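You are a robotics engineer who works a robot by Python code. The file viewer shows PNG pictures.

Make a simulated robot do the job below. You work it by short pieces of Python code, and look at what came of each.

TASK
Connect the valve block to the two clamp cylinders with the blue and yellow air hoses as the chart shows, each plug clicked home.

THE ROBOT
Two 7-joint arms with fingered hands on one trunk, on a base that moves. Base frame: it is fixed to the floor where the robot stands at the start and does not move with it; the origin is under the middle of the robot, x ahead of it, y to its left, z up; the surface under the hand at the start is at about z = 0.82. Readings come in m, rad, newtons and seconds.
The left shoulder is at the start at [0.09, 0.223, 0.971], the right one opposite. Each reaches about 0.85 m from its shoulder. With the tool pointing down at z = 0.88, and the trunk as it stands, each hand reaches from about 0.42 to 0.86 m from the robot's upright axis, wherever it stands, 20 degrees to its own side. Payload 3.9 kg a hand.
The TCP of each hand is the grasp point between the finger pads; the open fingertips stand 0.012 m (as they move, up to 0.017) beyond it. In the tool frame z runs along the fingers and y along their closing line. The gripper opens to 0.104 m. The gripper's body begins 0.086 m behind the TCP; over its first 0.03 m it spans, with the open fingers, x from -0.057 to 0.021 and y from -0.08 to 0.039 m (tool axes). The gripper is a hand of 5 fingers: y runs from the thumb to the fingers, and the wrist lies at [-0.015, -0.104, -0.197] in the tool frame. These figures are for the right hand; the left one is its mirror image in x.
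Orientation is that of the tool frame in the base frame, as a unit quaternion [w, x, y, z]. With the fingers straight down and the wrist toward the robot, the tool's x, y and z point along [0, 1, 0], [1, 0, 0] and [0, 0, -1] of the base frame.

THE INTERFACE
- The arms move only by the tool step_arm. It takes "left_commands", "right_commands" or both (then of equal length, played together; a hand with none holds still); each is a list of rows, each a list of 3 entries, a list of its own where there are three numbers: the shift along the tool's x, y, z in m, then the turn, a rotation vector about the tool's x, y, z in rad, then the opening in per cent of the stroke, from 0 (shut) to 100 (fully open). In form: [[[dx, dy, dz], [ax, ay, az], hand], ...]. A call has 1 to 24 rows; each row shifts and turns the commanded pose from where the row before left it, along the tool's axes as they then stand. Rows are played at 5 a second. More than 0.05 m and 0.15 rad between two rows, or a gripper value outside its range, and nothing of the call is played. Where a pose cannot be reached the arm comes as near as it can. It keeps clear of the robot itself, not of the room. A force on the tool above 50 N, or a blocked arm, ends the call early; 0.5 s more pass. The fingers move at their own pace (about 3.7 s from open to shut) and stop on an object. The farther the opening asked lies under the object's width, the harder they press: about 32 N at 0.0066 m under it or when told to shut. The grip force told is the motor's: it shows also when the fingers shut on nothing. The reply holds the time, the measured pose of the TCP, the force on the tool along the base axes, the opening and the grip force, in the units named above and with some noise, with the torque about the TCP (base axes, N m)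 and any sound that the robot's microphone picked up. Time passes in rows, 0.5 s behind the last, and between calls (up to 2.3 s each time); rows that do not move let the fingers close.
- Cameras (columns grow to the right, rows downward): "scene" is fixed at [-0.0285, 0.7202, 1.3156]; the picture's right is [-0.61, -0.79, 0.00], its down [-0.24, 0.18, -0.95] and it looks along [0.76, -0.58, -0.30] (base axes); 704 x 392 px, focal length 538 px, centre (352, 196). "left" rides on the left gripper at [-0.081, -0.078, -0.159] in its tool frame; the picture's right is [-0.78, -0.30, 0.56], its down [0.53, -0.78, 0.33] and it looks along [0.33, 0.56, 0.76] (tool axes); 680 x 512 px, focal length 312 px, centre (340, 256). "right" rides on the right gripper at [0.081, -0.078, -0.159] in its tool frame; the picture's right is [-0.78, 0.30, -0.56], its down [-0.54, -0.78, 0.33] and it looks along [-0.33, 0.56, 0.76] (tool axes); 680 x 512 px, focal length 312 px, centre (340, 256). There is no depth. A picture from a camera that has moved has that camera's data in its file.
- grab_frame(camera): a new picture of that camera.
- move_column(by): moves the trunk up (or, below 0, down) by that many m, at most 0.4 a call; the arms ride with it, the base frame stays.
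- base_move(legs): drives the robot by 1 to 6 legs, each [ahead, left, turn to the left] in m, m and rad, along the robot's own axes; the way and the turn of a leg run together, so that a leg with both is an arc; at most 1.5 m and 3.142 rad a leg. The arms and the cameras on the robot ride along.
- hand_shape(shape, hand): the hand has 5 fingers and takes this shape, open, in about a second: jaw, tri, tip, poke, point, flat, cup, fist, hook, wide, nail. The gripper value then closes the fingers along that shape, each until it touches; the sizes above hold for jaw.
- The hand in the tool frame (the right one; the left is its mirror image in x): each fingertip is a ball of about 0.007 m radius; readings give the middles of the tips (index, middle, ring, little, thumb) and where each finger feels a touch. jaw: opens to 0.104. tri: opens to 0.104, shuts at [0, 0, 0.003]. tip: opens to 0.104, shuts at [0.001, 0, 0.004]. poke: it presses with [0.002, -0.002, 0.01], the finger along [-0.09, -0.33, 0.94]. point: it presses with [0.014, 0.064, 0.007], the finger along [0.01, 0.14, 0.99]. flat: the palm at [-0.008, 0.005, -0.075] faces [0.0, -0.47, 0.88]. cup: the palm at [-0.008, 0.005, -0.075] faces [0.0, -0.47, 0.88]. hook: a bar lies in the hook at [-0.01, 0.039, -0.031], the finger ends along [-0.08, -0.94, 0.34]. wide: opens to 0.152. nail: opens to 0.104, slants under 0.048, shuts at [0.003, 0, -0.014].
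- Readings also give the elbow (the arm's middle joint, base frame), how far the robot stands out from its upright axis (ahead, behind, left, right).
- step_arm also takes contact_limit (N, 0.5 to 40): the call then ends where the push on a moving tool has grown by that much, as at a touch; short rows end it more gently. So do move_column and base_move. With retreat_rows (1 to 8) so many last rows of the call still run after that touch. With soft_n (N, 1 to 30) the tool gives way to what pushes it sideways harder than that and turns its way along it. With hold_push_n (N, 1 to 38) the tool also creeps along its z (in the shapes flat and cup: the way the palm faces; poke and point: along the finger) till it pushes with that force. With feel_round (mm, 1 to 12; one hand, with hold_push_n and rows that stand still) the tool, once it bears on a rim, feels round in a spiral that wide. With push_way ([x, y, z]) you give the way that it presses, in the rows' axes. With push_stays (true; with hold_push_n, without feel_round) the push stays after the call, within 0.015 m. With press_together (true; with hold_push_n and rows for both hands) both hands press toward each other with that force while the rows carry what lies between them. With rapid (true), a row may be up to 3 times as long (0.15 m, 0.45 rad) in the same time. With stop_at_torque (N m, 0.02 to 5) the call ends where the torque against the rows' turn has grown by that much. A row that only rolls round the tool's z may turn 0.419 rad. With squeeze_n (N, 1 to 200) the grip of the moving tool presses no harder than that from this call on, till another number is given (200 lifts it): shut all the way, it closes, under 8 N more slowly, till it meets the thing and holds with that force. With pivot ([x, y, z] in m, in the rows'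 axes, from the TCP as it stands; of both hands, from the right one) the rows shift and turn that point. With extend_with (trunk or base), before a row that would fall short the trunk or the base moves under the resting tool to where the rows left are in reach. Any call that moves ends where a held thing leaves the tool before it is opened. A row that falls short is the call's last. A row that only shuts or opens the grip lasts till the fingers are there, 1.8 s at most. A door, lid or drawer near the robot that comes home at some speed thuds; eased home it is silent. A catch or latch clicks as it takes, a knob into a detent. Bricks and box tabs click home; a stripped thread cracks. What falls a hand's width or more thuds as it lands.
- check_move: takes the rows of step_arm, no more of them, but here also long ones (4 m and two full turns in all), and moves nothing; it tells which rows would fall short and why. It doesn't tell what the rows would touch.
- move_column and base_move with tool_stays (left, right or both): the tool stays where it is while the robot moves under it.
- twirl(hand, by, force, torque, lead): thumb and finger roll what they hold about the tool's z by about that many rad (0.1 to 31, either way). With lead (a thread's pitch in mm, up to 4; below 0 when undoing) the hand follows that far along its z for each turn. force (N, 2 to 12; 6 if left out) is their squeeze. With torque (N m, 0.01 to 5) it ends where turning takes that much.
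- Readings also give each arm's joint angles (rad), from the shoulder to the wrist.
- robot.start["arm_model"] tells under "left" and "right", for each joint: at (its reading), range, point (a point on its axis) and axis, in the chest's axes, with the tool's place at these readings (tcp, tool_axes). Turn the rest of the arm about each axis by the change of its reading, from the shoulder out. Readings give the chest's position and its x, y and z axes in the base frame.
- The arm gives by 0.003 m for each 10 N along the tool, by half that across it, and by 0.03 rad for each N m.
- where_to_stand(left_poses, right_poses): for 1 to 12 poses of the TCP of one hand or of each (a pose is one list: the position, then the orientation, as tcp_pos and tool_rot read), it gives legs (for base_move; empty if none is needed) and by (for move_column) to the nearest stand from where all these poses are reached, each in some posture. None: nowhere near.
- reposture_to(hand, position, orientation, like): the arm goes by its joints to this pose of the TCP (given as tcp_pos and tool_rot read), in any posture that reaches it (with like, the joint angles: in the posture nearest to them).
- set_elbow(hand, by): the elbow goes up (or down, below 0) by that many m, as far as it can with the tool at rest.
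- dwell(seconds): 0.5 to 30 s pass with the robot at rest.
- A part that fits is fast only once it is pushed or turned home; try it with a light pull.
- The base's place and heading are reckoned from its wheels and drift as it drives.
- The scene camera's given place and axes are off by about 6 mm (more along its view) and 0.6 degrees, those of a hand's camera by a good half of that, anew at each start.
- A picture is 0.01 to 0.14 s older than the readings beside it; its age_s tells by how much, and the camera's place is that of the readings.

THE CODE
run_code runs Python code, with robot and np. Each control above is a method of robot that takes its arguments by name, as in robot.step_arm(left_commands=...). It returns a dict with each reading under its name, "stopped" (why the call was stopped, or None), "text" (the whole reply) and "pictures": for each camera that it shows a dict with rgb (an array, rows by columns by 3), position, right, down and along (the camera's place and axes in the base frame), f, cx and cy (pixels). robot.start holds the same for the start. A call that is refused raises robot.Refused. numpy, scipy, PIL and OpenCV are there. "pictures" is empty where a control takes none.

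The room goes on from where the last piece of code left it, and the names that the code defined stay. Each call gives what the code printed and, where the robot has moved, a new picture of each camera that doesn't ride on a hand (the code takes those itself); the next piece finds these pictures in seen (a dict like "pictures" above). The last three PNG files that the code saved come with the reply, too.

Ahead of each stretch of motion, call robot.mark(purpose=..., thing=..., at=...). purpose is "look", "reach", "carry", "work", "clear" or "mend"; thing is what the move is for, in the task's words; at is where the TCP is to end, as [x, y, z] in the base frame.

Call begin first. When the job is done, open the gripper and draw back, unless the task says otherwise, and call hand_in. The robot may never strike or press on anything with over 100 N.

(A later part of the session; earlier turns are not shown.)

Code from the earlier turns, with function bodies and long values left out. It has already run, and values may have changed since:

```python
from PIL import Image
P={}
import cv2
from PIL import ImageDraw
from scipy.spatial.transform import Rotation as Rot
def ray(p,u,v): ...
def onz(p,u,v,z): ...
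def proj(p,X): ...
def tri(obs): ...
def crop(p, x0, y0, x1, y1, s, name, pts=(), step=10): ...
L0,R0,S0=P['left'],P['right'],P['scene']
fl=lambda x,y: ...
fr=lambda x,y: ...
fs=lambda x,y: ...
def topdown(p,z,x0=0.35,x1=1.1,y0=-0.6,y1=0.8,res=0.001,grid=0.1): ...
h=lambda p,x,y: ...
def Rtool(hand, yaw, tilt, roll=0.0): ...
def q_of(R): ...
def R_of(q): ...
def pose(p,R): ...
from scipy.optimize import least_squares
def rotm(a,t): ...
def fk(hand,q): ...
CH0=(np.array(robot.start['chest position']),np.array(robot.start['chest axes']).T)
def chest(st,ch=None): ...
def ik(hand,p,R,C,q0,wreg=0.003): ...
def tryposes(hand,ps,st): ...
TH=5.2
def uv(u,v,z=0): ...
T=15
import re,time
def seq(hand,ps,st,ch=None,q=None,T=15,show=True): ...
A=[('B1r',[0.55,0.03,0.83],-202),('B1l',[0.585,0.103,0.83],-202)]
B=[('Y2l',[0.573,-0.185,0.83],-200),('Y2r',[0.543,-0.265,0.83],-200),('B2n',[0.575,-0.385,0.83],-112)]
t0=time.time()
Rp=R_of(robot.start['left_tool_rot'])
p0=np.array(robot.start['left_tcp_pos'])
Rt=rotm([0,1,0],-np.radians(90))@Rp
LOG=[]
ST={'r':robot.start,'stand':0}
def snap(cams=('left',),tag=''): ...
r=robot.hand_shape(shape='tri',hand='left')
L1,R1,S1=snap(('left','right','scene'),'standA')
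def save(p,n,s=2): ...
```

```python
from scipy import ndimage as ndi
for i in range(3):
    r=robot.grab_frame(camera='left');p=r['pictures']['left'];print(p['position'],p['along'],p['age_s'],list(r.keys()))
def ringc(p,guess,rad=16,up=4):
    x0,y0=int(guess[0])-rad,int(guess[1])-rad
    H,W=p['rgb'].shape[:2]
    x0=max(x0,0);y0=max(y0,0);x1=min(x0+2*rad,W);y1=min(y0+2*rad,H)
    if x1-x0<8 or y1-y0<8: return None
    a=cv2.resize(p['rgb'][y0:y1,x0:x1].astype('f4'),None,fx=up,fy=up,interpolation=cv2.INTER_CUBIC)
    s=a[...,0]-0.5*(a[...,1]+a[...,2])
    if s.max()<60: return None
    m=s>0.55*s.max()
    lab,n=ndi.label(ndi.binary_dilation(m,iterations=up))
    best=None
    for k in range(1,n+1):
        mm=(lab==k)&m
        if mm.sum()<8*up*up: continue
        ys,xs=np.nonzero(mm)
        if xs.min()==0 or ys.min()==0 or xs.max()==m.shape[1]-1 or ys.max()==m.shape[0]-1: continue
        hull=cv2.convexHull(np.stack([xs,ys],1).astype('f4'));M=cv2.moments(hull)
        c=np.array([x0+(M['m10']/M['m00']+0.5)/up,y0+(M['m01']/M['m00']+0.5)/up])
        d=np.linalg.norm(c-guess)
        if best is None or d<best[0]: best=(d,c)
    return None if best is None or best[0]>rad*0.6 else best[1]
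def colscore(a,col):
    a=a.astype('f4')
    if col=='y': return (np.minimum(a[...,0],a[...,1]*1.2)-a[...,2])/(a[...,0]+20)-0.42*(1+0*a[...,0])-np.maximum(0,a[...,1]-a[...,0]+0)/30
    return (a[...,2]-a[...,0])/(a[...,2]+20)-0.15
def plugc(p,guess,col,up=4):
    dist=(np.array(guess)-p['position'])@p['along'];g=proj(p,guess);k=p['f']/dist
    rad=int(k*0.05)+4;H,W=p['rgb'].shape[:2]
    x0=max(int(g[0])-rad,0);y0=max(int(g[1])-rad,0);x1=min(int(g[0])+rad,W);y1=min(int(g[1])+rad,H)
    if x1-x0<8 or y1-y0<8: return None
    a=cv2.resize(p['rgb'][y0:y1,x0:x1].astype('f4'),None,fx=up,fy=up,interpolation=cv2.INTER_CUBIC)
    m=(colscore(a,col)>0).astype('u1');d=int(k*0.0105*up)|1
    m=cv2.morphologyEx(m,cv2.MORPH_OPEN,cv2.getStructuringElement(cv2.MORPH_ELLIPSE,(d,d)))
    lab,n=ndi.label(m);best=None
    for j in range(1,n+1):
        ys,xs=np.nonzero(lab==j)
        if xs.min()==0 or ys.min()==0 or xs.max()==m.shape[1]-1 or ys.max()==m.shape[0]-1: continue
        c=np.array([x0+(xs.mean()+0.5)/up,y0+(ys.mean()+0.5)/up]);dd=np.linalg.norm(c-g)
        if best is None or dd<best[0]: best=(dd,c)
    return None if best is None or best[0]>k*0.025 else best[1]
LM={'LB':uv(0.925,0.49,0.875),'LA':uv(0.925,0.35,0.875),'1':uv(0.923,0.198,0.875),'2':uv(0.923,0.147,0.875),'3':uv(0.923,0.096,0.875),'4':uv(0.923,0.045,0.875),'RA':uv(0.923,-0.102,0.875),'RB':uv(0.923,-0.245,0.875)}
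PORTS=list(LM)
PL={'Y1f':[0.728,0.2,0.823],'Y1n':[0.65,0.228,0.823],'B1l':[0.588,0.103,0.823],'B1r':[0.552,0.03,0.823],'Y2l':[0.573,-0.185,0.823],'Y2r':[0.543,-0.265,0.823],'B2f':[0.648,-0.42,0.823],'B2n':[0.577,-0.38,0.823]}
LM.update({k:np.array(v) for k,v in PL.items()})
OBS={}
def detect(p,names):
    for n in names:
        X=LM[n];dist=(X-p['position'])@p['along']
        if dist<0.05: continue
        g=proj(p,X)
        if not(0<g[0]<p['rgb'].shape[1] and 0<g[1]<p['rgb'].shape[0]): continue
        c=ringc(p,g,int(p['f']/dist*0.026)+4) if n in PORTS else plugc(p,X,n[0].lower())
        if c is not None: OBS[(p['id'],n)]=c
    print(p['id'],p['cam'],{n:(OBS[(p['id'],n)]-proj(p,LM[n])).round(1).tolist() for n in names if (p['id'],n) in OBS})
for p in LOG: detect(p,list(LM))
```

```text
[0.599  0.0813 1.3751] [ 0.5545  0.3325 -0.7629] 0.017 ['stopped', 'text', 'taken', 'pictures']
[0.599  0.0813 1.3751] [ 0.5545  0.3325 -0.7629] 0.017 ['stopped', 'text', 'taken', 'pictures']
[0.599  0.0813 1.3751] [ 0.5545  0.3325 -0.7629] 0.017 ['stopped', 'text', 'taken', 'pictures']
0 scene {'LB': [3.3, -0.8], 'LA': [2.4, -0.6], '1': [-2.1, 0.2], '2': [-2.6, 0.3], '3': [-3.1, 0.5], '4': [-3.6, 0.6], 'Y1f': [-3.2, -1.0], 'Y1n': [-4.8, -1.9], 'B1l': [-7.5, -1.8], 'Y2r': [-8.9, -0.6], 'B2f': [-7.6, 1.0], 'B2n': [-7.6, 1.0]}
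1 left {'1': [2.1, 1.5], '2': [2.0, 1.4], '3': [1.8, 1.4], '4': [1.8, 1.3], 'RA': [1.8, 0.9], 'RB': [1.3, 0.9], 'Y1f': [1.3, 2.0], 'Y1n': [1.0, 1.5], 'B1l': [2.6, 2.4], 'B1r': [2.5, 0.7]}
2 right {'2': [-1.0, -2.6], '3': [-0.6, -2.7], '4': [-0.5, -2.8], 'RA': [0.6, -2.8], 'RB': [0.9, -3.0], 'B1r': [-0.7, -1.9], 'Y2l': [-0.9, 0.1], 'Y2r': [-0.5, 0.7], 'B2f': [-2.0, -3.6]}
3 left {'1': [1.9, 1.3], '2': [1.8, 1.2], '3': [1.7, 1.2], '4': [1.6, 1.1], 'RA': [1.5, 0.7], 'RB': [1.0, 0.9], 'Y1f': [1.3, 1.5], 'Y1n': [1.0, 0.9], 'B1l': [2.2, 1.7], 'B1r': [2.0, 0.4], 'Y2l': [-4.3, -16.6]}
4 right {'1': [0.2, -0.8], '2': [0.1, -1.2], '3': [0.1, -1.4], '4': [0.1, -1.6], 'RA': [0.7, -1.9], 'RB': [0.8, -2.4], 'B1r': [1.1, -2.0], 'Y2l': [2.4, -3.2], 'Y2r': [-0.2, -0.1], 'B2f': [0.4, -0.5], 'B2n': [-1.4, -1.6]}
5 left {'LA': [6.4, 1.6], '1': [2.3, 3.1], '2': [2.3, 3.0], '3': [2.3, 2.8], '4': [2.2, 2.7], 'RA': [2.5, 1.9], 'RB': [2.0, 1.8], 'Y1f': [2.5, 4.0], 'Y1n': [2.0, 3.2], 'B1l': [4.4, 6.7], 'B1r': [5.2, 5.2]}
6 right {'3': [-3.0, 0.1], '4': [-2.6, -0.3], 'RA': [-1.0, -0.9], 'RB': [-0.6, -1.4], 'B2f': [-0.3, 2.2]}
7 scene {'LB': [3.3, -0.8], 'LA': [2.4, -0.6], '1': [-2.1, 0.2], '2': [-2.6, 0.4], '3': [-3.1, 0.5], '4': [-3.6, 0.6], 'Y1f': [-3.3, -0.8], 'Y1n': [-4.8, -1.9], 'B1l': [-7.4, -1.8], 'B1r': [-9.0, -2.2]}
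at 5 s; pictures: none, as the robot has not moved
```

```python
for k in [(3,'Y2l'),(2,'B2f'),(5,'LA'),(4,'B2n'),(4,'Y2l')]: OBS.pop(k,None)
for k in list(OBS):
    if k[0]==0 and (7,k[1]) in OBS: OBS.pop(k)
CAL={'left':np.zeros(6),'right':np.zeros(6),'scene':np.zeros(6)};SO={0:np.zeros(3),1:np.zeros(3)}
EXTRA=[]  # (name, stand, direction, value, sigma): touch constraints
def corr(p,cal=None,so=None,pe=None):
    # corrected camera, in the frame of stand 1
    cal=CAL[p['cam']] if cal is None else cal
    s=0 if p['cam']=='scene' else p['stand']
    so=SO[s] if so is None else so
    R=np.stack([p['right'],p['down'],p['along']],1);U,_,Vt=np.linalg.svd(R);R=U@Vt
    t=p['position']+R@cal[:3];R=R@Rot.from_rotvec(cal[3:]).as_matrix()
    if pe is not None: t=t+pe[:3];R=Rot.from_rotvec(pe[3:]).as_matrix()@R
    Rz=rotm([0,0,1],so[2]);c=np.array([0.2,0,0]);t=Rz@(t-c)+c+[so[0],so[1],0];R=Rz@R
    q=dict(p);q.update(position=t,right=R[:,0],down=R[:,1],along=R[:,2]);return q
def BA(verbose=True):
    names=sorted({k[1] for k in OBS});ids=sorted({k[0] for k in OBS});cams=list(CAL);stands=[s for s in SO if s!=1]
    x0=np.r_[np.concatenate([LM[n] for n in names]),np.concatenate([CAL[c] for c in cams]),np.concatenate([SO[s] for s in stands]),np.zeros(6*len(ids)),np.radians(TH),0.923,0.875,0.823]
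    byid={i:[k[1] for k in OBS if k[0]==i] for i in ids}
    def un(x):
        i=0;L={}
        for n in names: L[n]=x[i:i+3];i+=3
        C={}
        for c in cams: C[c]=x[i:i+6];i+=6
        S={1:np.zeros(3)}
        for s in stands: S[s]=x[i:i+3];i+=3
        E={}
        for j in ids: E[j]=x[i:i+6];i+=6
        return L,C,S,E,x[i:]
    def f(x,ret=False):
        L,C,S,E,g=un(x);r=[];det={}
        for j in ids:
            p=LOG[j];q=corr(p,C[p['cam']],S[0 if p['cam']=='scene' else p['stand']],E[j])
            for n in byid[j]:
                e=proj(q,L[n])-OBS[(j,n)];det[(j,n)]=e;r.append(e/(0.3 if n in PORTS else 0.6))
            r.append(E[j]/(np.array([.0007]*3+[.002]*3)*(0.01 if p['cam']=='scene' else 1)))
        for c in cams: r.append(C[c]/(np.array([.006,.006,.012,.01,.01,.01]) if c=='scene' else np.array([.003,.003,.005,.005,.005,.005])))
        for s in stands: r.append(S[s]/np.array([.006,.006,.01]))
        nrm=np.array([np.cos(g[0]),np.sin(g[0]),0])
        for n in names:
            if n in PORTS: r.append([(L[n]@nrm-g[1])/(0.0002 if n in '1234' else SIGPL),(L[n][2]-g[2])/(0.0002 if n in '1234' else SIGZ)])
            elif n[0] in 'YB': r.append([(L[n][2]-g[3])/0.0007])
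        r.append([(L['LA']-L['LB'])@nrm/0.0003,(L['RA']-L['RB'])@nrm/0.0003,(L['LA']-L['LB'])[2]/0.0002,(L['RA']-L['RB'])[2]/0.0002,(L['RA']-L['LA'])[2]/0.0005])
        for n,s,d,val,sg in EXTRA:
            Rz=rotm([0,0,1],S[s][2]);c=np.array([0.2,0,0]);X=Rz@(np.array(val)-c)+c+[S[s][0],S[s][1],0]
            r.append([(L[n]-X)@np.array(d)/sg])
        if ret: return det
        return np.concatenate(r)
    s=least_squares(f,x0,loss='soft_l1',f_scale=2,x_scale=0.001,max_nfev=25)
    L,C,S,E,g=un(s.x);LM.update(L);CAL.update(C);SO.update(S);ST['g']=g;ST['E']=E
    cov=np.linalg.inv(s.jac.T@s.jac);sL,sC,sS,_,sg=un(np.sqrt(np.diag(cov)))
    if verbose:
        for n in names: print(n,L[n].round(4),(sL[n]*1e3).round(1),'u %.4f v %.4f'%(L[n]@[np.cos(g[0]),np.sin(g[0]),0],L[n]@[-np.sin(g[0]),np.cos(g[0]),0]))
    for c in cams: print(c,(C[c]*1e3).round(1),(sC[c]*1e3).round(1))
    print('stands',{k:(v*1e3).round(1) for k,v in S.items()},'yaw',np.degrees(g[0]).round(2),g[1:].round(4),(sg*1e3).round(1))
    det=f(s.x,True);print('rms',np.sqrt(np.mean([e**2 for e in det.values()])).round(2),{k:e.round(1) for k,e in det.items() if np.abs(e).max()>0.9})
    print('pose err max',np.abs(np.array(list(E.values()))).max(0).round(4))
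SIGPL=0.01;SIGZ=0.003
BA()
```

```text
1 [0.8934 0.2771 0.883 ] [4.  3.8 5.8] u 0.9162 v 0.1884
2 [0.8982 0.2275 0.883 ] [3.9 3.5 5.8] u 0.9162 v 0.1385
3 [0.9031 0.1779 0.883 ] [3.9 3.3 5.8] u 0.9162 v 0.0886
4 [0.908  0.1282 0.8831] [4.  3.1 5.8] u 0.9162 v 0.0387
B1l [0.5853 0.1037 0.8328] [3.2 2.8 5.7] u 0.5926 v 0.0459
B1r [0.5521 0.0313 0.8328] [3.3 2.7 5.7] u 0.5525 v -0.0228
B2f [ 0.6435 -0.4109  0.8326] [3.6 5.1 5.8] u 0.6002 v -0.4719
B2n [ 0.5701 -0.3698  0.8328] [4.4 6.4 5.8] u 0.5311 v -0.4238
LA [0.8792 0.4221 0.8832] [4.7 4.7 5.7] u 0.9163 v 0.3340
LB [0.8655 0.5616 0.8832] [4.9 5.8 5.7] u 0.9163 v 0.4742
RA [ 0.9223 -0.0159  0.8832] [4.  2.9 5.7] u 0.9164 v -0.1061
RB [ 0.936  -0.1551  0.8832] [4.1 3.4 5.7] u 0.9164 v -0.2460
Y1f [0.7229 0.1987 0.8328] [3.4 3.3 5.8] u 0.7389 v 0.1270
Y1n [0.6484 0.2263 0.8326] [3.3 3.3 5.8] u 0.6674 v 0.1618
Y2l [ 0.5697 -0.1794  0.8328] [3.4 3.5 5.8] u 0.5494 v -0.2343
Y2r [ 0.5402 -0.2581  0.833 ] [3.5 4.  5.8] u 0.5123 v -0.3097
left [-0.7 -0.7  2.1  4.8 -3.8 -0.7] [2.4 2.5 3.2 3.6 3.3 3.1]
right [-1.2 -0.   2.1 -3.2 -4.7  1.6] [2.6 2.4 3.3 3.5 3.6 3.3]
scene [  7.3  -4.1 -12.9   3.1   5.9  -0.1] [4.8 4.7 7.7 4.1 4.1 3.1]
stands {1: array([0., 0., 0.]), 0: array([0.7, 0.3, 1.2])} yaw 5.62 [0.9162 0.883  0.8328] [4.7 4.  5.8 5.7]
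rms 0.2 {(7, 'Y1f'): array([-0.9, -0.3])}
pose err max [0.0003 0.0001 0.0003 0.0005 0.0015 0.0005]
at 5 s; pictures: none, as the robot has not moved
```

```python
from scipy.interpolate import PchipInterpolator
TILT=12
def cur(hand='left'):
    r=ST['r'];return np.array(r[hand+'_tcp_pos']),R_of(r[hand+'_tool_rot'])
def rows_from(poses,opens,start):
    p,R=start;rows=[]
    for (p2,R2),o in zip(poses,opens):
        rows.append([[float(v) for v in R.T@(p2-p)],[float(v) for v in Rot.from_matrix(R.T@R2).as_rotvec()],float(o)]);p,R=p2,R2
    return rows
CMD={'p':cur()[0],'yaw':-90.,'tilt':0.,'roll':0.,'o':100.}
def cmdR(c=None):
    c=c or CMD;return Rtool('left',c['yaw'],c['tilt'],c['roll'])
def plan(wps,v=0.04,w=0.13,ease=(True,True),nmin=1):
    # wps: (pos,yaw[,tilt[,roll]]) ; smooth path from the commanded pose
    K=[np.r_[CMD['p'],CMD['yaw'],CMD['tilt'],CMD['roll']]]+[np.r_[x[0],x[1],x[2] if len(x)>2 else TILT,x[3] if len(x)>3 else 0] for x in wps]
    K=np.array(K,float)
    cost=lambda D:np.maximum(np.linalg.norm(D[:,:3],axis=1)/v,np.radians(np.linalg.norm(D[:,3:],axis=1))/w)+1e-9
    s=np.r_[0,np.cumsum(cost(np.diff(K,axis=0)))]
    F=PchipInterpolator(s,K)(np.linspace(0,s[-1],600));c=np.r_[0,np.cumsum(cost(np.diff(F,axis=0)))]
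    n=max(nmin,1)
    while True:
        sp=np.ones(n)
        if ease[0]: sp=np.minimum(sp,(np.arange(n)+1)*0.4)
        if ease[1]: sp=np.minimum(sp,(n-np.arange(n))*0.35)
        if sp.sum()>=c[-1]: break
        n+=1
    t=np.cumsum(sp)/sp.sum()*c[-1]
    return np.stack([np.interp(t,c,F[:,j]) for j in range(6)],1)
def torows(Q,o):
    o=[o]*len(Q) if np.isscalar(o) else o
    return rows_from([(q[:3],Rtool('left',*q[3:])) for q in Q],o,(CMD['p'],cmdR()))
def brief(r):
    for l in r['text'].split('\n'):
        if not l.startswith(('right_','trunk','robot x','stands','chest axes','left_shape')): print(l)
    p,R=cur();print('meas-cmd mm',((p-CMD['p'])*1e3).round(1),'deg',np.degrees(Rot.from_matrix(R@cmdR().T).as_rotvec()).round(2))
def go(Q,o=None,check=True,**kw):
    o=CMD['o'] if o is None else o
    rows=torows(Q,o)
    assert len(rows)<=24,len(rows)
    if check:
        t=robot.check_move(left_commands=rows)['text']
        if 'fall short' in t: print(t);raise RuntimeError('falls short')
    r=robot.step_arm(left_commands=rows,**kw);ST['r']=r
    q=Q[-1];CMD.update(p=q[:3].copy(),yaw=q[3],tilt=q[4],roll=q[5],o=rows[-1][2])
    brief(r);return r
# rough plug heading from the stem tip in the last left picture
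print(onz(corr(L1),928/2,688/2,0.8328),onz(corr(L1),864/2,694/2,0.8328))
d=onz(corr(L1),928/2,688/2,0.8328)-onz(corr(L1),864/2,694/2,0.8328);yaw=np.degrees(np.arctan2(d[1],d[0]));print(yaw)
Q=plan([(LM['Y1f']+[0,0,0.075],yaw)],v=0.045);print(len(Q))
robot.mark(purpose='reach',thing='yellow hose plug',at=list(LM['Y1f']))
r=go(Q,40)
print(r['pictures'].keys())
La,Sa=snap(('left','scene'),'overY1f');save(La,'a.png')
```

```text
[0.71309435 0.1705524  0.8328    ] [0.73116596 0.22015719 0.8328    ]
-110.01727373813371
9
time: 7.5
left_tcp_pos: [0.722, 0.1979, 0.9071]
left_tool_rot: [0.059, 0.815, 0.569, -0.085]
left_force: [0.8, -0.1, 0.6]
left_ft_torque: [-0.03, -0.02, -0.01]
left_width: 0.0423
left_grip_force: 0.1
left_fingertips: [[-0.0083, 0.0279, 0.0038], [0.0083, 0.0277, 0.0033], [0.0243, -0.0073, -0.0559], [0.0368, -0.0075, -0.0619], [-0.0006, -0.029, 0.0027]]
left_joint angles: [1.581, 1.058, -1.286, 1.93, 1.393, -1.094, 0.609]
left_elbow: [0.4337, 0.4976, 1.0466]
left joints allow a turn about the tool's z of: [3.142, -2.967]
chest position: [0.2183, 0.0004, 1.07]
meas-cmd mm [-0.9 -0.8 -0.7] deg [ 0.12 -0.01 -0.14]
dict_keys([])
at 8 s; pictures: scene, a.png
```

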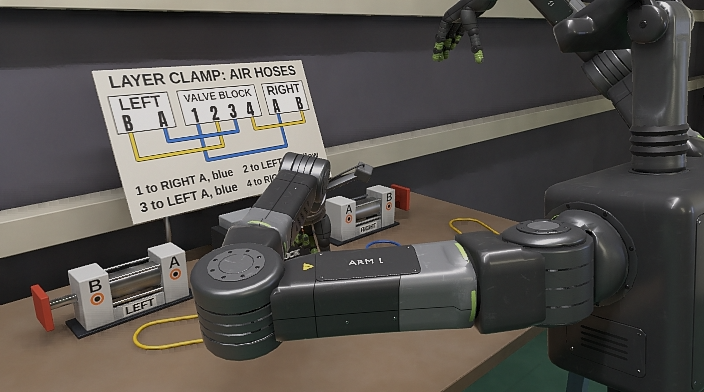

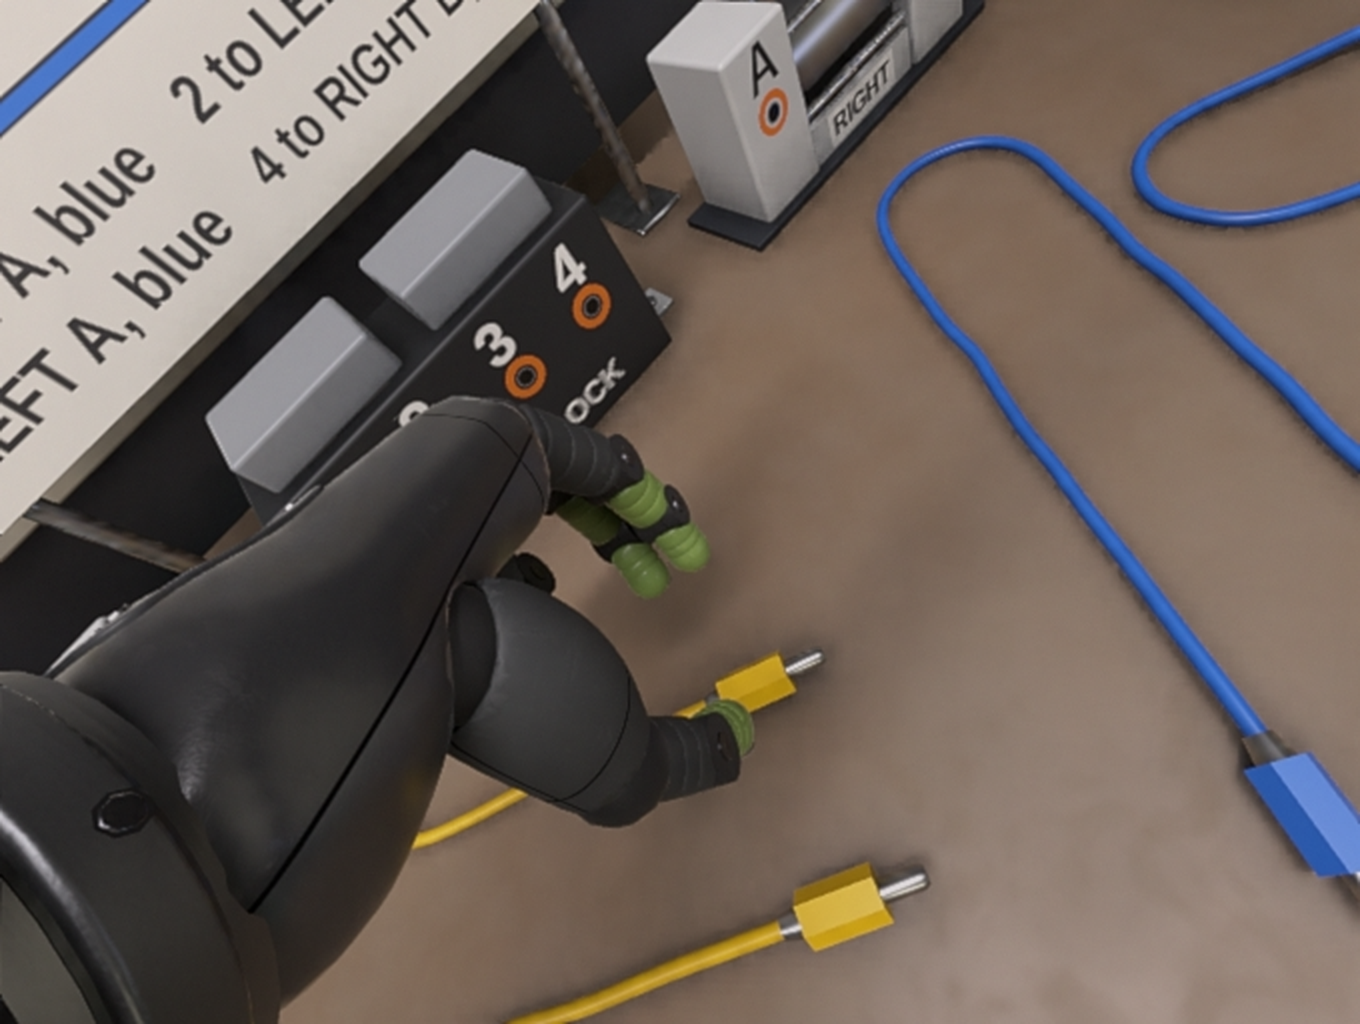

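```python
detect(La,['3','4','RA','Y1n']);BA()
def tips_world(p):
    r=p['r'];R=R_of(r['left_tool_rot']);return np.array(r['left_fingertips'])@R.T+r['left_tcp_pos']
def draw(p,box,s,name,polys=(),balls=(),pts=()):
    x0,y0,x1,y1=box;crop(p,x0,y0,x1,y1,s,name,pts=pts);im=Image.open(name);d=ImageDraw.Draw(im)
    f=lambda X:tuple((proj(p,X)-[x0,y0])*s)
    for P_ in polys: d.line([f(X) for X in P_],fill=(255,0,255))
    for c,rad in balls:
        v=c-p['position'];v/=np.linalg.norm(v);a=np.cross(v,[0.3,0.5,1]);a/=np.linalg.norm(a);b=np.cross(v,a)
        for t in np.linspace(0,2*np.pi,40):
            x,y=f(c+rad*(a*np.cos(t)+b*np.sin(t)));d.ellipse([x-1,y-1,x+1,y+1],fill=(255,0,0))
    im.save(name)
R=R_of(La['r']['left_tool_rot']);print(R.T@(La['position']-La['r']['left_tcp_pos']),R.T@La['right'],R.T@La['down'],R.T@La['along'])
Lc=corr(La)
draw(Lc,(290,240,430,390),8,'a.png',balls=[(t,0.007) for t in tips_world(La)[[0,1,4]]],pts=[LM['Y1f']])
draw(Lc,(370,410,480,490),10,'b.png',pts=[LM['Y1n']])
draw(Lc,(230,20,420,220),6,'c.png')
```

```text
8 left {'3': [1.4, 1.5], '4': [1.5, 1.5], 'RA': [1.9, 1.6], 'Y1n': [2.4, 2.3]}
1 [0.8944 0.2765 0.8824] [2.6 2.8 3.3] u 0.9172 v 0.1874
2 [0.8993 0.2268 0.8824] [2.6 2.7 3.3] u 0.9172 v 0.1375
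3 [0.9042 0.1771 0.8824] [2.6 2.5 3.3] u 0.9172 v 0.0875
4 [0.9091 0.1273 0.8825] [2.6 2.4 3.3] u 0.9172 v 0.0375
B1l [0.5857 0.1028 0.8319] [2.4 2.3 3.3] u 0.5930 v 0.0448
B1r [0.5524 0.0303 0.8319] [2.4 2.3 3.3] u 0.5527 v -0.0240
B2f [ 0.6438 -0.4128  0.8317] [3.  3.1 3.4] u 0.6002 v -0.4740
B2n [ 0.5703 -0.3716  0.8318] [3.9 5.3 3.4] u 0.5311 v -0.4258
LA [0.88   0.4219 0.8827] [3.5 3.2 3.3] u 0.9171 v 0.3335
LB [0.8662 0.5616 0.8827] [3.7 3.7 3.3] u 0.9171 v 0.4740
RA [ 0.9232 -0.0171  0.8828] [2.6 2.3 3.2] u 0.9171 v -0.1076
RB [ 0.937  -0.1566  0.8828] [2.9 2.3 3.2] u 0.9171 v -0.2478
Y1f [0.7236 0.1979 0.8318] [2.6 2.5 3.3] u 0.7396 v 0.1260
Y1n [0.6493 0.2253 0.8316] [2.4 2.5 3.3] u 0.6682 v 0.1605
Y2l [ 0.57   -0.1809  0.8318] [2.7 2.5 3.4] u 0.5495 v -0.2360
Y2r [ 0.5404 -0.2598  0.832 ] [2.7 2.6 3.4] u 0.5123 v -0.3115
left [-0.  -0.8  1.6  5.7 -3.8 -0.9] [2.2 2.4 2.7 3.  3.  3. ]
right [-0.2  0.5  2.3 -3.1 -4.1  1.9] [2.3 2.2 2.7 3.4 3.4 3.2]
scene [  7.5  -3.8 -13.9   3.3   6.    0.4] [4.4 4.5 5.  3.7 4.  2.9]
stands {1: array([0., 0., 0.]), 0: array([0.7, 0.2, 1.2])} yaw 5.63 [0.9172 0.8824 0.8318] [4.6 2.6 3.3 3.3]
rms 0.2 {(7, 'Y1f'): array([-0.9, -0.3])}
pose err max [0.0003 0.0001 0.0004 0.0005 0.0014 0.0006]
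[-0.08241424 -0.07752399 -0.15888896] [-0.77659076 -0.29625893  0.55603526] [ 0.53467193 -0.77676531  0.3328501 ] [0.33325644 0.55574463 0.76157869]
at 8 s; pictures: a.png, b.png, c.png
```

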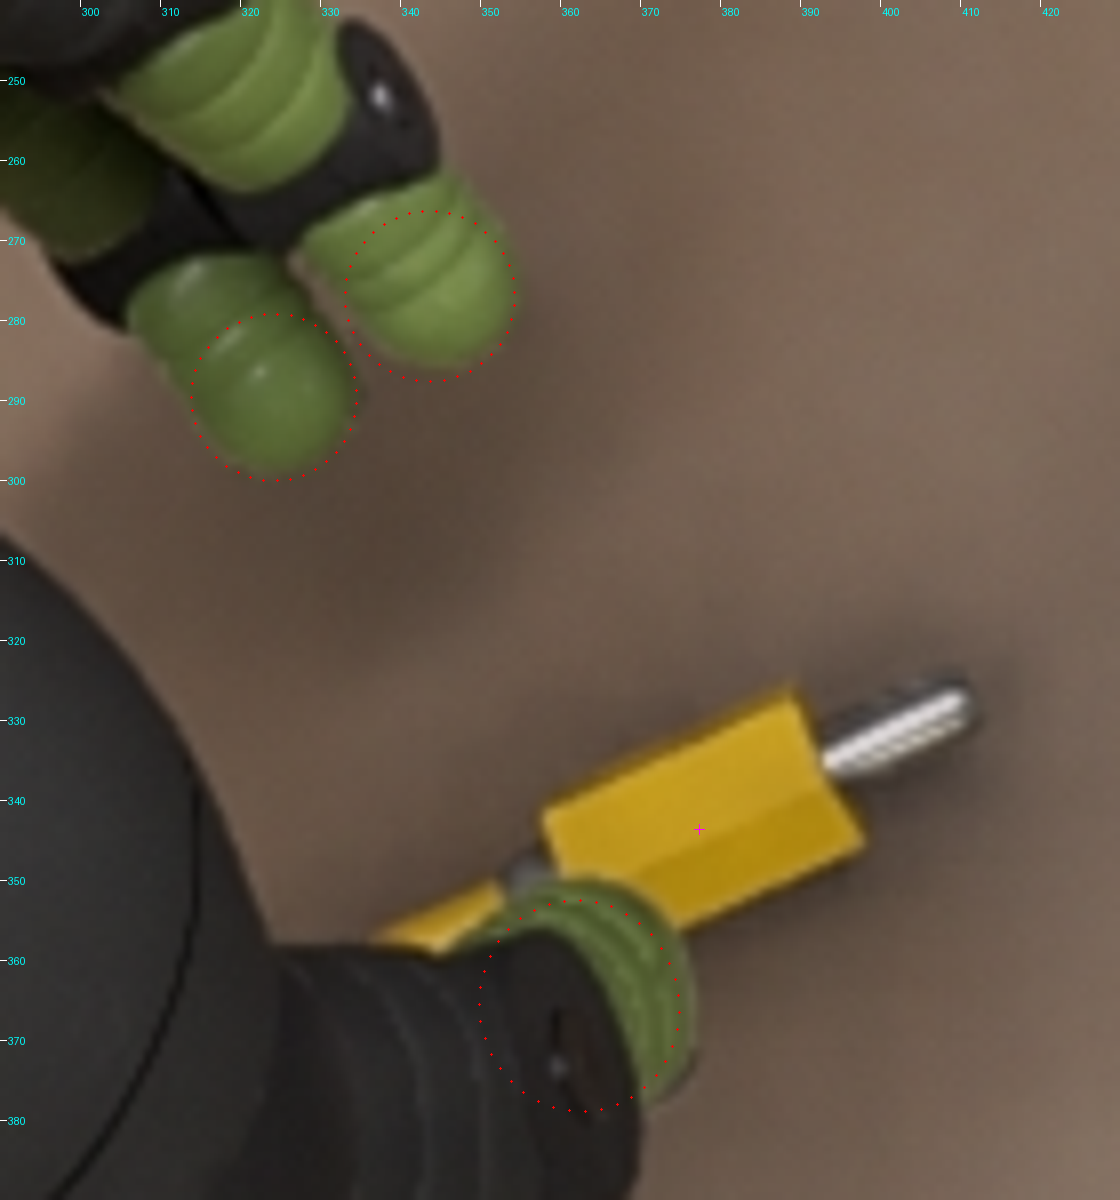

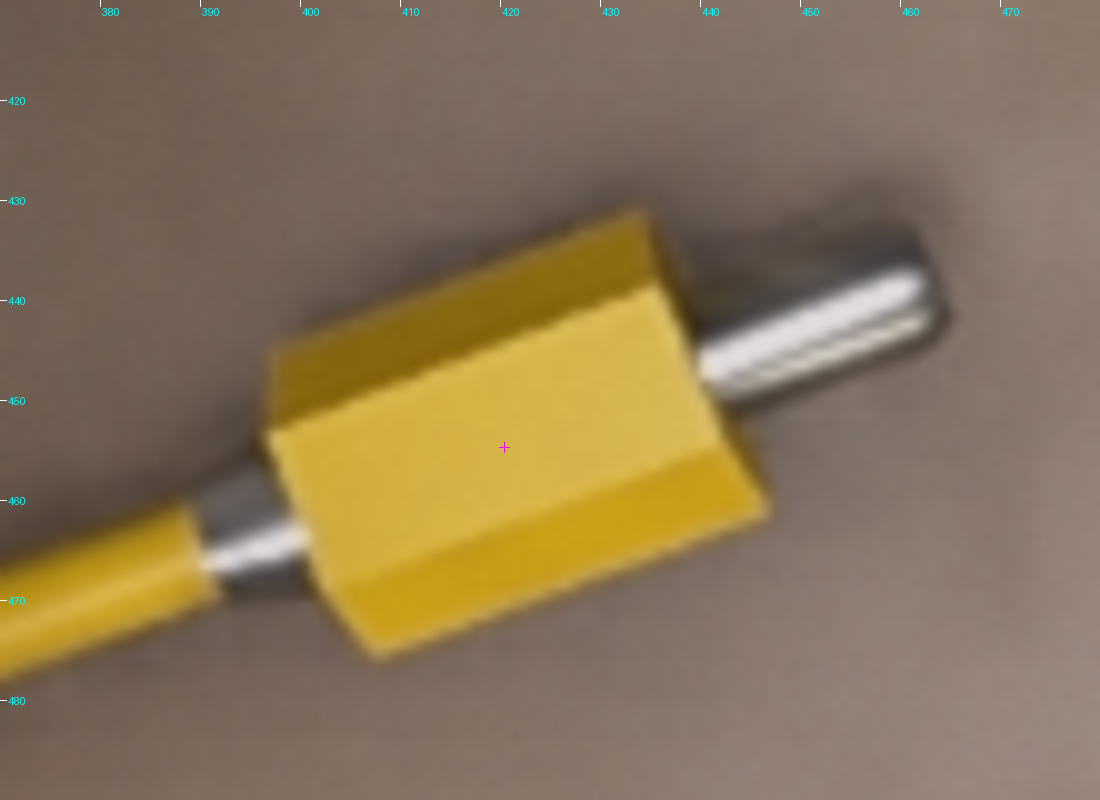

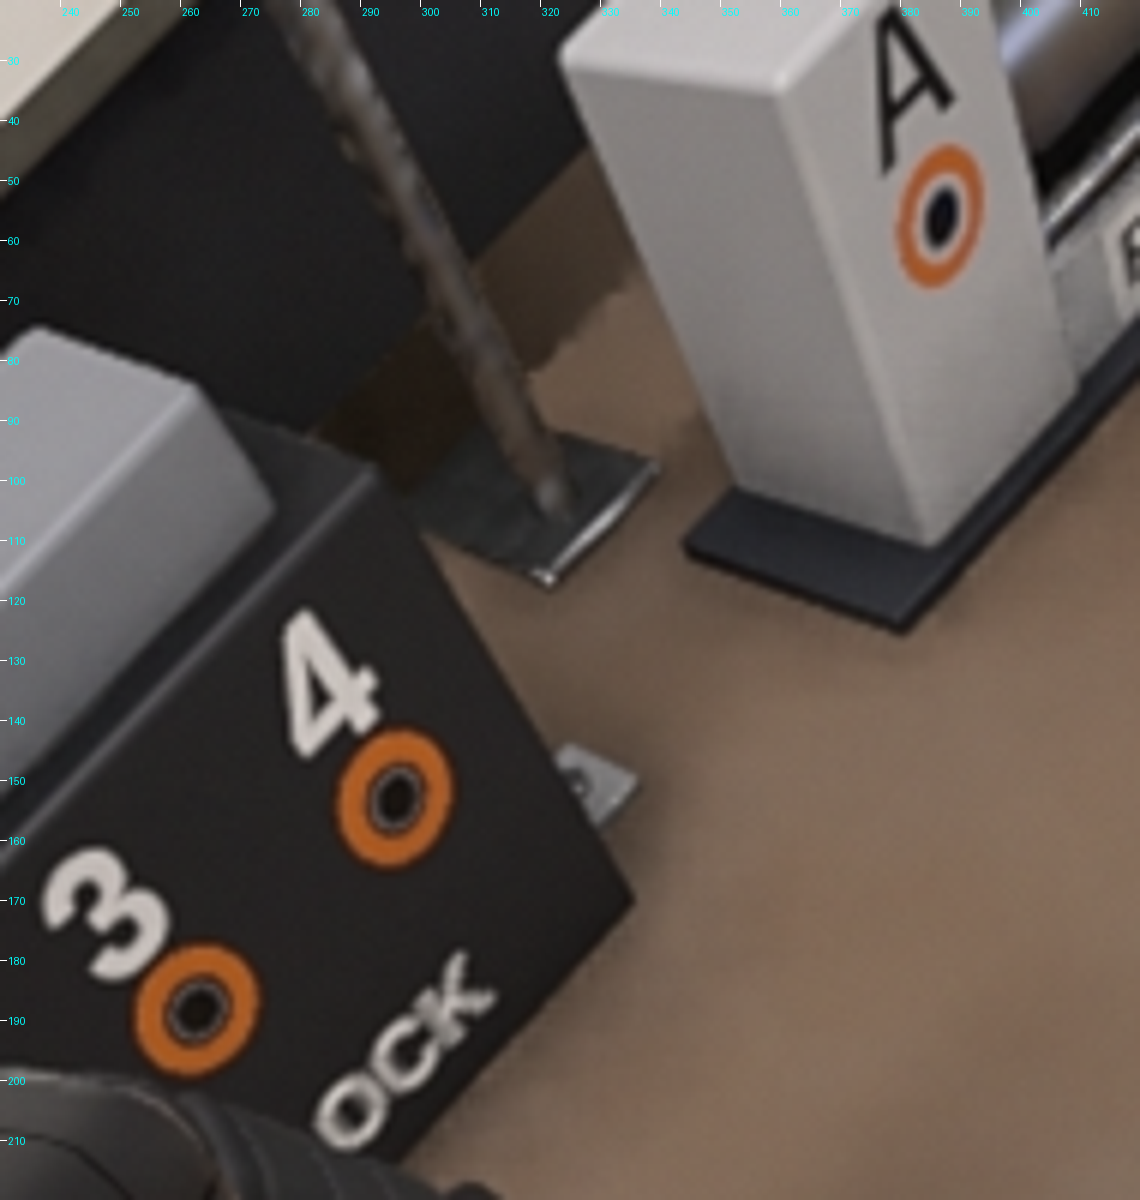

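```python
def paxes(yaw,pitch=0,roll=0):
    y,p_,r_=np.radians([yaw,pitch,roll]);a=np.array([np.cos(y)*np.cos(p_),np.sin(y)*np.cos(p_),np.sin(p_)]);l=np.array([-np.sin(y),np.cos(y),0]);u=np.cross(a,l)
    return a,l*np.cos(r_)+u*np.sin(r_),u*np.cos(r_)-l*np.sin(r_)
DIM={'L':0.028,'R':0.0104,'S':0.016}
def vert(c,ax,k,e,L=None,Rr=None):
    a,l,u=ax;L=L or DIM['L'];Rr=Rr or DIM['R'];t=np.radians(60*k)
    return c+a*e*L/2+Rr*(l*np.cos(t)+u*np.sin(t))
on=[(0,-1,270,357),(0,1,645,210),(1,-1,266,433),(1,1,657,284),(2,-1,330,597),(2,1,725,443),(3,-1,378,660),(3,1,771,513)]
of=[(1,-1,540,815),(1,1,795,697),(2,1,833,787),(3,1,866,843)]
def f(x):
    r=[];L,Rr,S=x[6:]
    for c,yaw,o,org,s,tip in [(np.r_[x[0:2],0.8318],x[2],on,(370,410),10,(930,272)),(np.r_[x[3:5],0.8318],x[5],of,(290,240),8,(972,700))]:
        ax=paxes(yaw)
        for k,e,u,v in o: r+=list(proj(Lc,vert(c,ax,k,e,L,Rr))-np.array([u,v])/s-org)
        r+=list(proj(Lc,c+ax[0]*(L/2+S))-np.array(tip)/s-org)
    return r
s=least_squares(f,[.649,.225,-110,.7236,.198,-110,.028,.01,.016]);print(s.x.round(4),s.fun.round(1))
for p in LOG:
    if p['cam']=='left':
        R=R_of(p['r']['left_tool_rot']);print(p['id'],(R.T@(p['position']-p['r']['left_tcp_pos'])).round(4),(R.T@p['right']).round(4),(R.T@p['along']).round(4))
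print('block bottom corner',tri([(Lc,230+635/6,20+900/6),(corr(L0),280+535/5,721/5),(corr(R0),20+590/4,410/4),(corr(S0),20+1164/4,180+298/4)]))
```

```text
[ 6.496000e-01  2.241000e-01 -1.099542e+02  7.241000e-01  1.966000e-01
 -1.106342e+02  2.790000e-02  9.000000e-03  1.550000e-02] [-0.1 -0.2 -0.1 -0.2  0.2  0.4  0.2  0.1 -0.6 -0.2  0.1 -0.   0.1  0.
  0.3 -0.  -0.2  0.   0.4 -0.2 -0.1  0.4 -0.5 -0.3  0.1  0.3  0.1 -0.3]
1 [-0.0817 -0.0794 -0.1588] [-0.7764 -0.2951  0.5568] [0.3337 0.5571 0.7605]
3 [-0.0809 -0.0779 -0.1601] [-0.7778 -0.2946  0.5552] [0.3327 0.5565 0.7613]
5 [-0.0815 -0.0778 -0.1594] [-0.7764 -0.2983  0.5552] [0.3325 0.5545 0.7629]
8 [-0.0824 -0.0775 -0.1589] [-0.7766 -0.2963  0.556 ] [0.3333 0.5557 0.7616]
block bottom corner (array([0.9145586 , 0.09840482, 0.82372134]), [array([-0.2, -0.3]), array([-0. , -0.1]), array([-0.2,  0.4]), array([-0.1, -0. ])])
at 8 s; pictures: none, as the robot has not moved
```

```python
DIM.update(L=0.028,R=0.009,S=0.0158)
c=np.array([0.7240,0.1969,0.8318]);yaw=-110.4;a=paxes(yaw)[0]
BACK=0.0033
g=c-a*BACK
r=go(plan([(np.r_[g[:2],0.846],yaw)],v=0.03),30)
Lb=snap(('left',),'lowY1f')
Q=plan([(np.r_[g[:2],0.830],yaw)],v=0.002,ease=(False,False))
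r=go(Q,30,contact_limit=3)
Lb2=snap(('left',),'touchY1f')
def wire(c,ax):
    P_=[[vert(c,ax,k,e) for k in range(7)] for e in(-1,1)]+[[vert(c,ax,k,-1),vert(c,ax,k,1)] for k in range(6)]
    t=c+ax[0]*(DIM['L']/2+DIM['S'])
    return P_+[[t+0.003*(ax[1]*np.cos(w)+ax[2]*np.sin(w)) for w in np.linspace(0,6.29,16)]]
draw(corr(Lb2),(290,250,420,380),8,'a.png',balls=[(t,0.007) for t in tips_world(Lb2)[[0,1,4]]],polys=wire(c,paxes(yaw)))
```

```text
time: 8.7
left_tcp_pos: [0.7236, 0.1974, 0.8465]
left_tool_rot: [0.059, 0.815, 0.569, -0.085]
left_force: [-0.9, 0.4, -0.5]
left_ft_torque: [0.03, -0.01, 0.0]
left_width: 0.0302
left_grip_force: 0.2
left_fingertips: [[-0.0081, 0.0223, 0.0039], [0.0093, 0.0216, 0.0042], [0.0243, -0.0073, -0.0559], [0.0369, -0.0074, -0.0623], [-0.0006, -0.0231, 0.0028]]
left_joint angles: [1.457, 1.061, -1.326, 1.927, 1.283, -0.974, 0.614]
left_elbow: [0.4292, 0.5011, 1.0255]
left joints allow a turn about the tool's z of: [3.142, -2.618]
chest position: [0.2181, 0.0004, 1.07]
meas-cmd mm [-1.6 -2.6  0.5] deg [ 0.12 -0.01  0.24]
time: 11.3
left_tcp_pos: [0.7238, 0.1981, 0.8334]
left_tool_rot: [0.06, 0.815, 0.57, -0.085]
left_force: [-0.3, 0.7, 1.5]
left_ft_torque: [-0.01, -0.01, 0.04]
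left_width: 0.0309
left_grip_force: 0.1
left_fingertips: [[-0.0081, 0.0223, 0.0039], [0.0085, 0.0222, 0.0035], [0.0243, -0.0073, -0.0559], [0.0369, -0.0074, -0.0623], [-0.0006, -0.0231, 0.0028]]
left_touch: [-, [0.0121, 0.0204, 0.0119], -, -, -]
left_joint angles: [1.429, 1.056, -1.332, 1.916, 1.258, -0.948, 0.613]
left_elbow: [0.4299, 0.4982, 1.0191]
left joints allow a turn about the tool's z of: [3.142, -2.618]
chest position: [0.218, 0.0005, 1.07]
stopped in row 9 (left hand): the force on the tool changed by as much as was asked; the commanded pose now lies on the row's line, as far along as the tool got
meas-cmd mm [-1.4 -1.9  3.4] deg [ 0.03 -0.07  0.34]
at 11 s; pictures: scene, a.png
```

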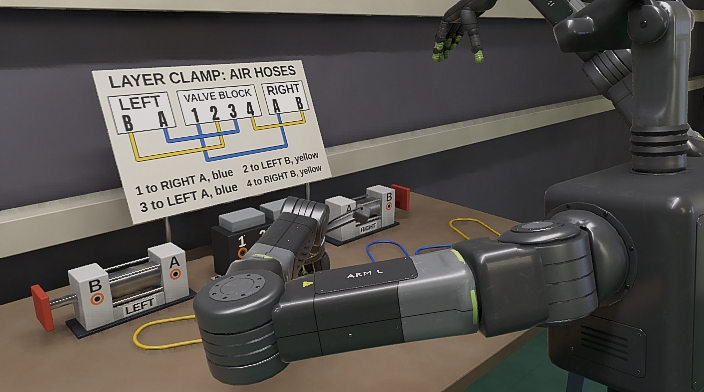

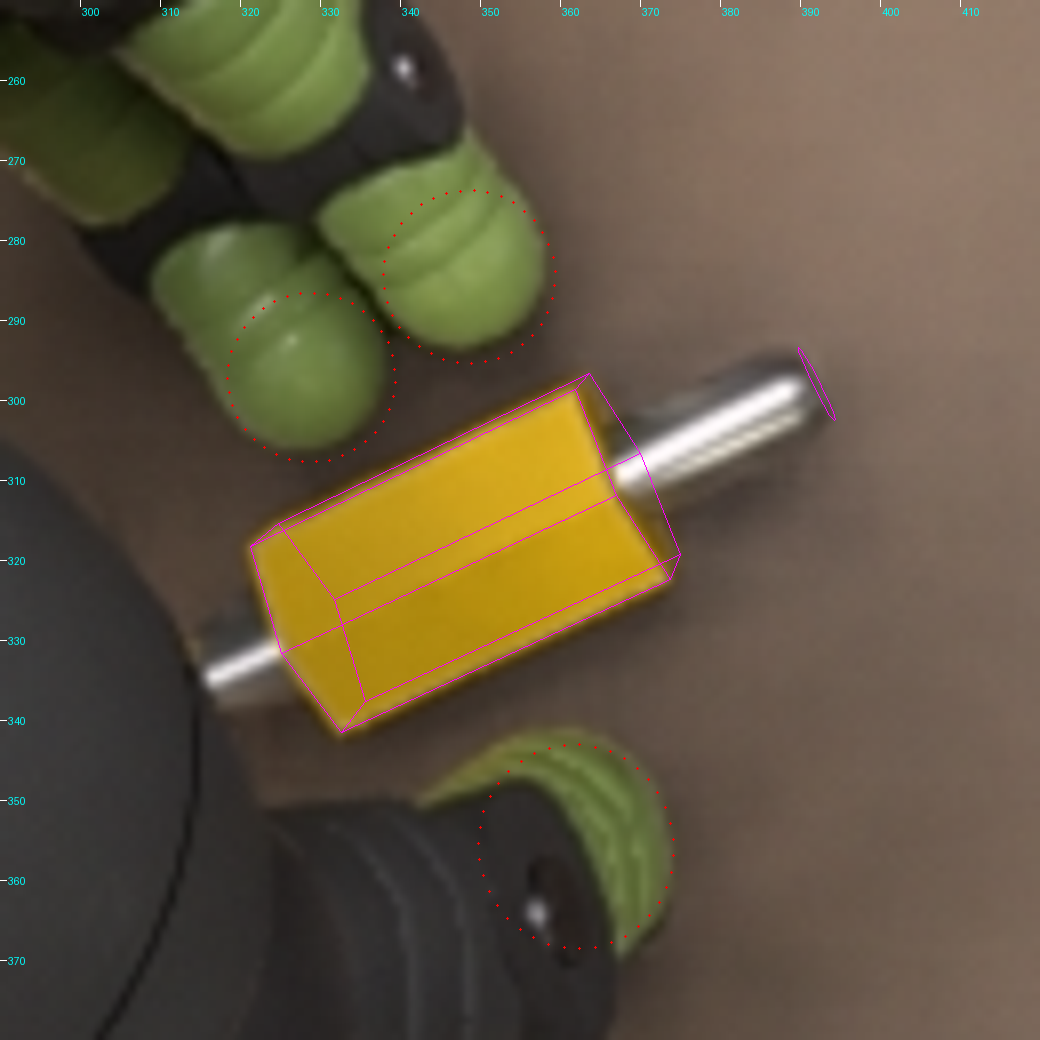

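```python
def camR(p):
    R=np.stack([p['right'],p['down'],p['along']],1);U,_,Vt=np.linalg.svd(R);return U@Vt
def update_mount():
    global MT,MR
    ts=[[-0.081,-0.078,-0.159]]*3;Rs=[]
    for p in LOG:
        if p['cam']=='left':
            R=R_of(p['r']['left_tool_rot']);ts=ts+[R.T@(p['position']-p['r']['left_tcp_pos'])];Rs.append(R.T@camR(p))
    MT=np.mean(ts,0);MR=Rot.from_matrix(np.array(Rs)).mean().as_matrix()
def tool_of(p):
    R=camR(p)@MR.T;return p['position']-R@MT,R
update_mount();print(MT)
for p in (La,Lb,Lb2): print(tool_of(p)[0].round(4),p['r']['left_tcp_pos'])
def tips_world(p):
    t,R=tool_of(p);X=np.array(p['r']['left_fingertips'])@R.T+t
    return np.array([to1(x,p['stand']) for x in X])
def to1(X,s=None):
    so=SO[ST['stand'] if s is None else s];c=np.array([0.2,0,0]);return rotm([0,0,1],so[2])@(np.array(X)-c)+c+[so[0],so[1],0]
def from1(X,s=None):
    so=SO[ST['stand'] if s is None else s];c=np.array([0.2,0,0]);return rotm([0,0,1],-so[2])@(np.array(X)-c-[so[0],so[1],0])+c
OBS[(La['id'],'Y1f')]=proj(corr(La),[0.7241,0.1966,0.8318]);OBS[(La['id'],'Y1n')]=proj(corr(La),[0.6496,0.2241,0.8318])
OBS[(Lb2['id'],'Y1f')]=proj(corr(Lb2),c)
for p in (Lb,Lb2): detect(corr(p),['3','4','RA','Y1n'])
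save(Lb2,'b.png')
EXTRA.append(('Y1f',1,[0,0,1],[0.72,0.2,0.8289],0.0004))
BA()
```

```text
[-0.08139442 -0.07798189 -0.15936805]
[0.722  0.1966 0.9068] [0.722, 0.1979, 0.9071]
[0.7237 0.198  0.847 ] [0.7236, 0.1974, 0.8465]
[0.7245 0.1979 0.8345] [0.7238, 0.1981, 0.8334]
10 left {'3': [-1.5, 0.2], '4': [-1.4, 0.2], 'Y1n': [-2.1, -0.9]}
11 left {'3': [-0.8, -0.6], '4': [-0.6, -0.7], 'Y1n': [-1.2, 0.6]}
1 [0.8949 0.2763 0.8798] [2.4 2.6 1.3] u 0.9178 v 0.1864
2 [0.8998 0.2266 0.8798] [2.4 2.5 1.3] u 0.9178 v 0.1365
3 [0.9048 0.177  0.8798] [2.4 2.4 1.3] u 0.9179 v 0.0866
4 [0.9097 0.1272 0.8799] [2.4 2.3 1.3] u 0.9178 v 0.0365
B1l [0.5863 0.1025 0.8292] [2.3 2.3 0.9] u 0.5936 v 0.0440
B1r [0.553  0.03   0.8292] [2.3 2.2 0.9] u 0.5533 v -0.0249
B2f [ 0.6445 -0.4135  0.829 ] [2.9 2.5 1. ] u 0.6005 v -0.4752
B2n [ 0.571  -0.3722  0.8291] [3.9 5.  1. ] u 0.5314 v -0.4269
LA [0.8806 0.4218 0.8802] [3.3 3.  1.4] u 0.9180 v 0.3326
LB [0.8667 0.5616 0.8802] [3.5 3.3 1.4] u 0.9180 v 0.4731
RA [ 0.9238 -0.0173  0.8802] [2.4 2.2 1.3] u 0.9176 v -0.1087
RB [ 0.9377 -0.1569  0.8802] [2.6 2.1 1.4] u 0.9176 v -0.2489
Y1f [0.7243 0.1968 0.829 ] [2.3 2.3 0.4] u 0.7402 v 0.1242
Y1n [0.6499 0.2251 0.8289] [2.3 2.4 0.9] u 0.6689 v 0.1597
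Y2l [ 0.5707 -0.1815  0.8291] [2.6 2.2 1. ] u 0.5499 v -0.2370
Y2r [ 0.5411 -0.2604  0.8293] [2.6 2.2 1. ] u 0.5127 v -0.3127
left [ 1.1  0.1  4.   6.3 -3.3 -1.2] [2.1 2.1 1.8 2.8 2.7 3. ]
right [-1.   0.7  4.3 -3.4 -4.3  1.5] [2.1 2.2 2.2 3.3 3.3 3.1]
scene [  7.4  -2.  -13.2   2.9   5.9   0.4] [4.4 3.8 4.5 3.6 4.  2.8]
stands {1: array([0., 0., 0.]), 0: array([ 0.8, -0.2,  1.6])} yaw 5.68 [0.9178 0.8798 0.8291] [4.5 2.4 1.3 0.7]
rms 0.22 {}
pose err max [0.0005 0.0006 0.0005 0.0007 0.0015 0.001 ]
at 11 s; pictures: b.png
```

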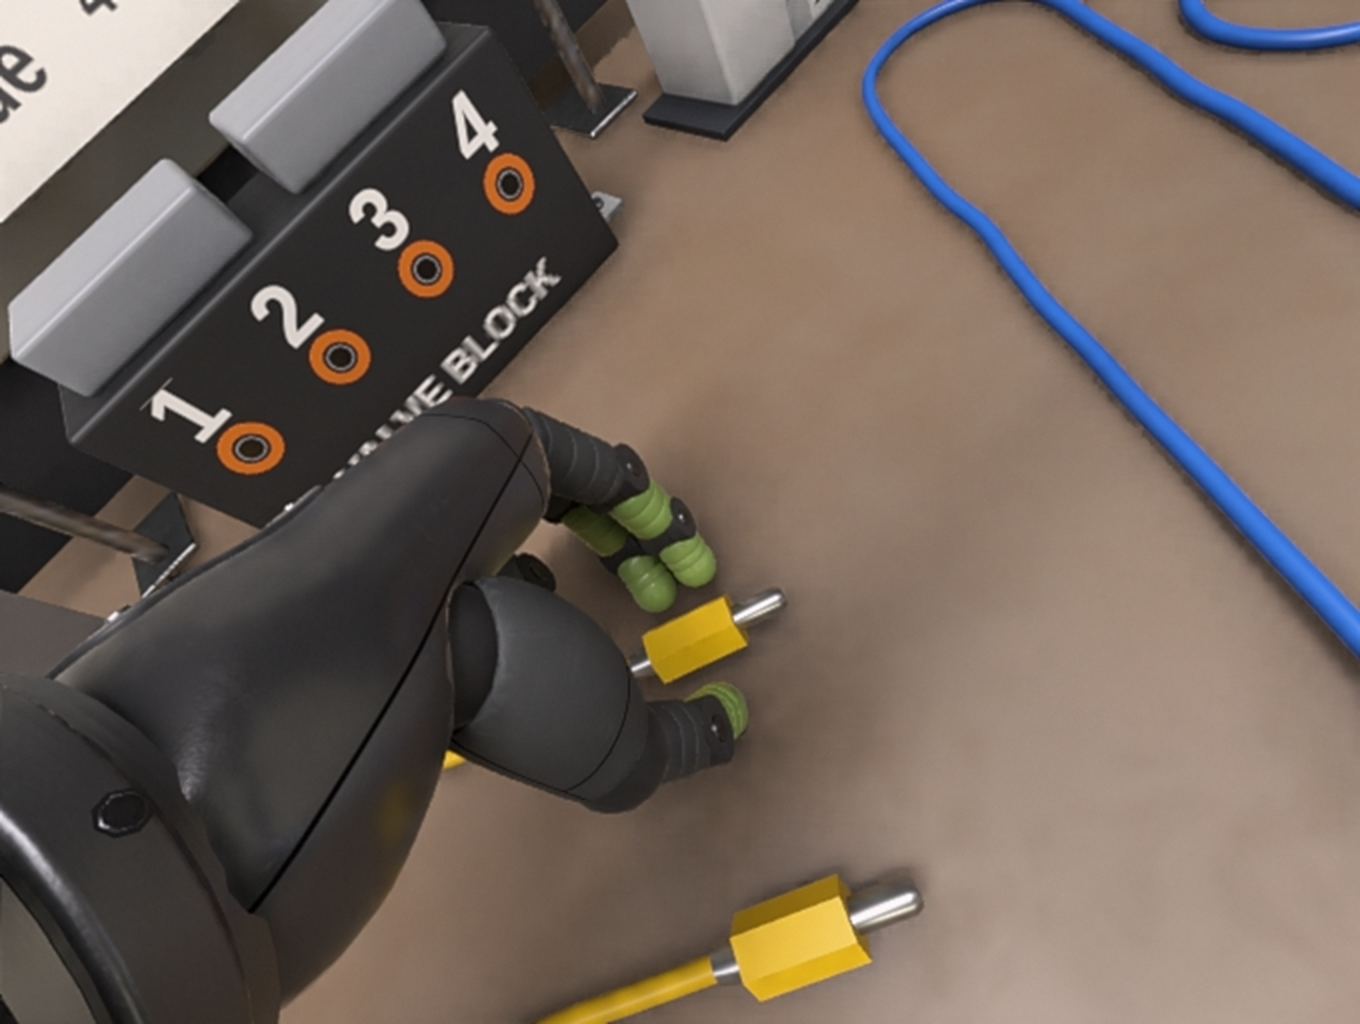

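```python
detect(corr(Lb2),['1','2'])
CMD['p']=np.array([0.7238,0.1980,0.8337])
p1=CMD['p']-a*0.002+[0,0,0.0003]
def hold(n): return np.tile(np.r_[CMD['p'],CMD['yaw'],CMD['tilt'],CMD['roll']],(n,1))
Q=hold(6);Q[:,:3]=p1
r=go(Q,[26,15,0,0,0,0])
Lg=snap(('left',),'gripY1f')
draw(corr(Lg),(290,250,420,380),8,'a.png',balls=[(t,0.007) for t in tips_world(Lg)[[0,1,4]]],polys=wire(LM['Y1f'],paxes(yaw)))
```

```text
11 left {'1': [-0.8, -0.3], '2': [-0.5, -0.5]}
time: 13.2
left_tcp_pos: [0.7255, 0.1994, 0.8342]
left_tool_rot: [0.06, 0.815, 0.57, -0.084]
left_force: [1.2, 0.1, 3.4]
left_mean force: [0.64, -0.09, 2.63]
left_ft_torque: [0.02, -0.05, 0.0]
left_width: 0.017
left_grip_force: 5.3
left_fingertips: [[-0.008, 0.0148, 0.0032], [0.0087, 0.0146, 0.0028], [0.0252, -0.0064, -0.0593], [0.036, -0.0082, -0.0642], [-0.0016, -0.011, 0.0012]]
left_touch: [[-0.008, 0.0095, 0.0074], [0.0095, 0.0094, 0.0055], -, -, [-0.0001, -0.0067, 0.0049]]
left_joint angles: [1.431, 1.059, -1.33, 1.915, 1.265, -0.948, 0.607]
left_elbow: [0.426, 0.4961, 1.019]
left joints allow a turn about the tool's z of: [3.142, -2.618]
chest position: [0.2181, 0.0002, 1.07]
meas-cmd mm [ 1.  -0.5  0.2] deg [ 0.1  -0.16  0.35]
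at 13 s; pictures: scene, a.png
```

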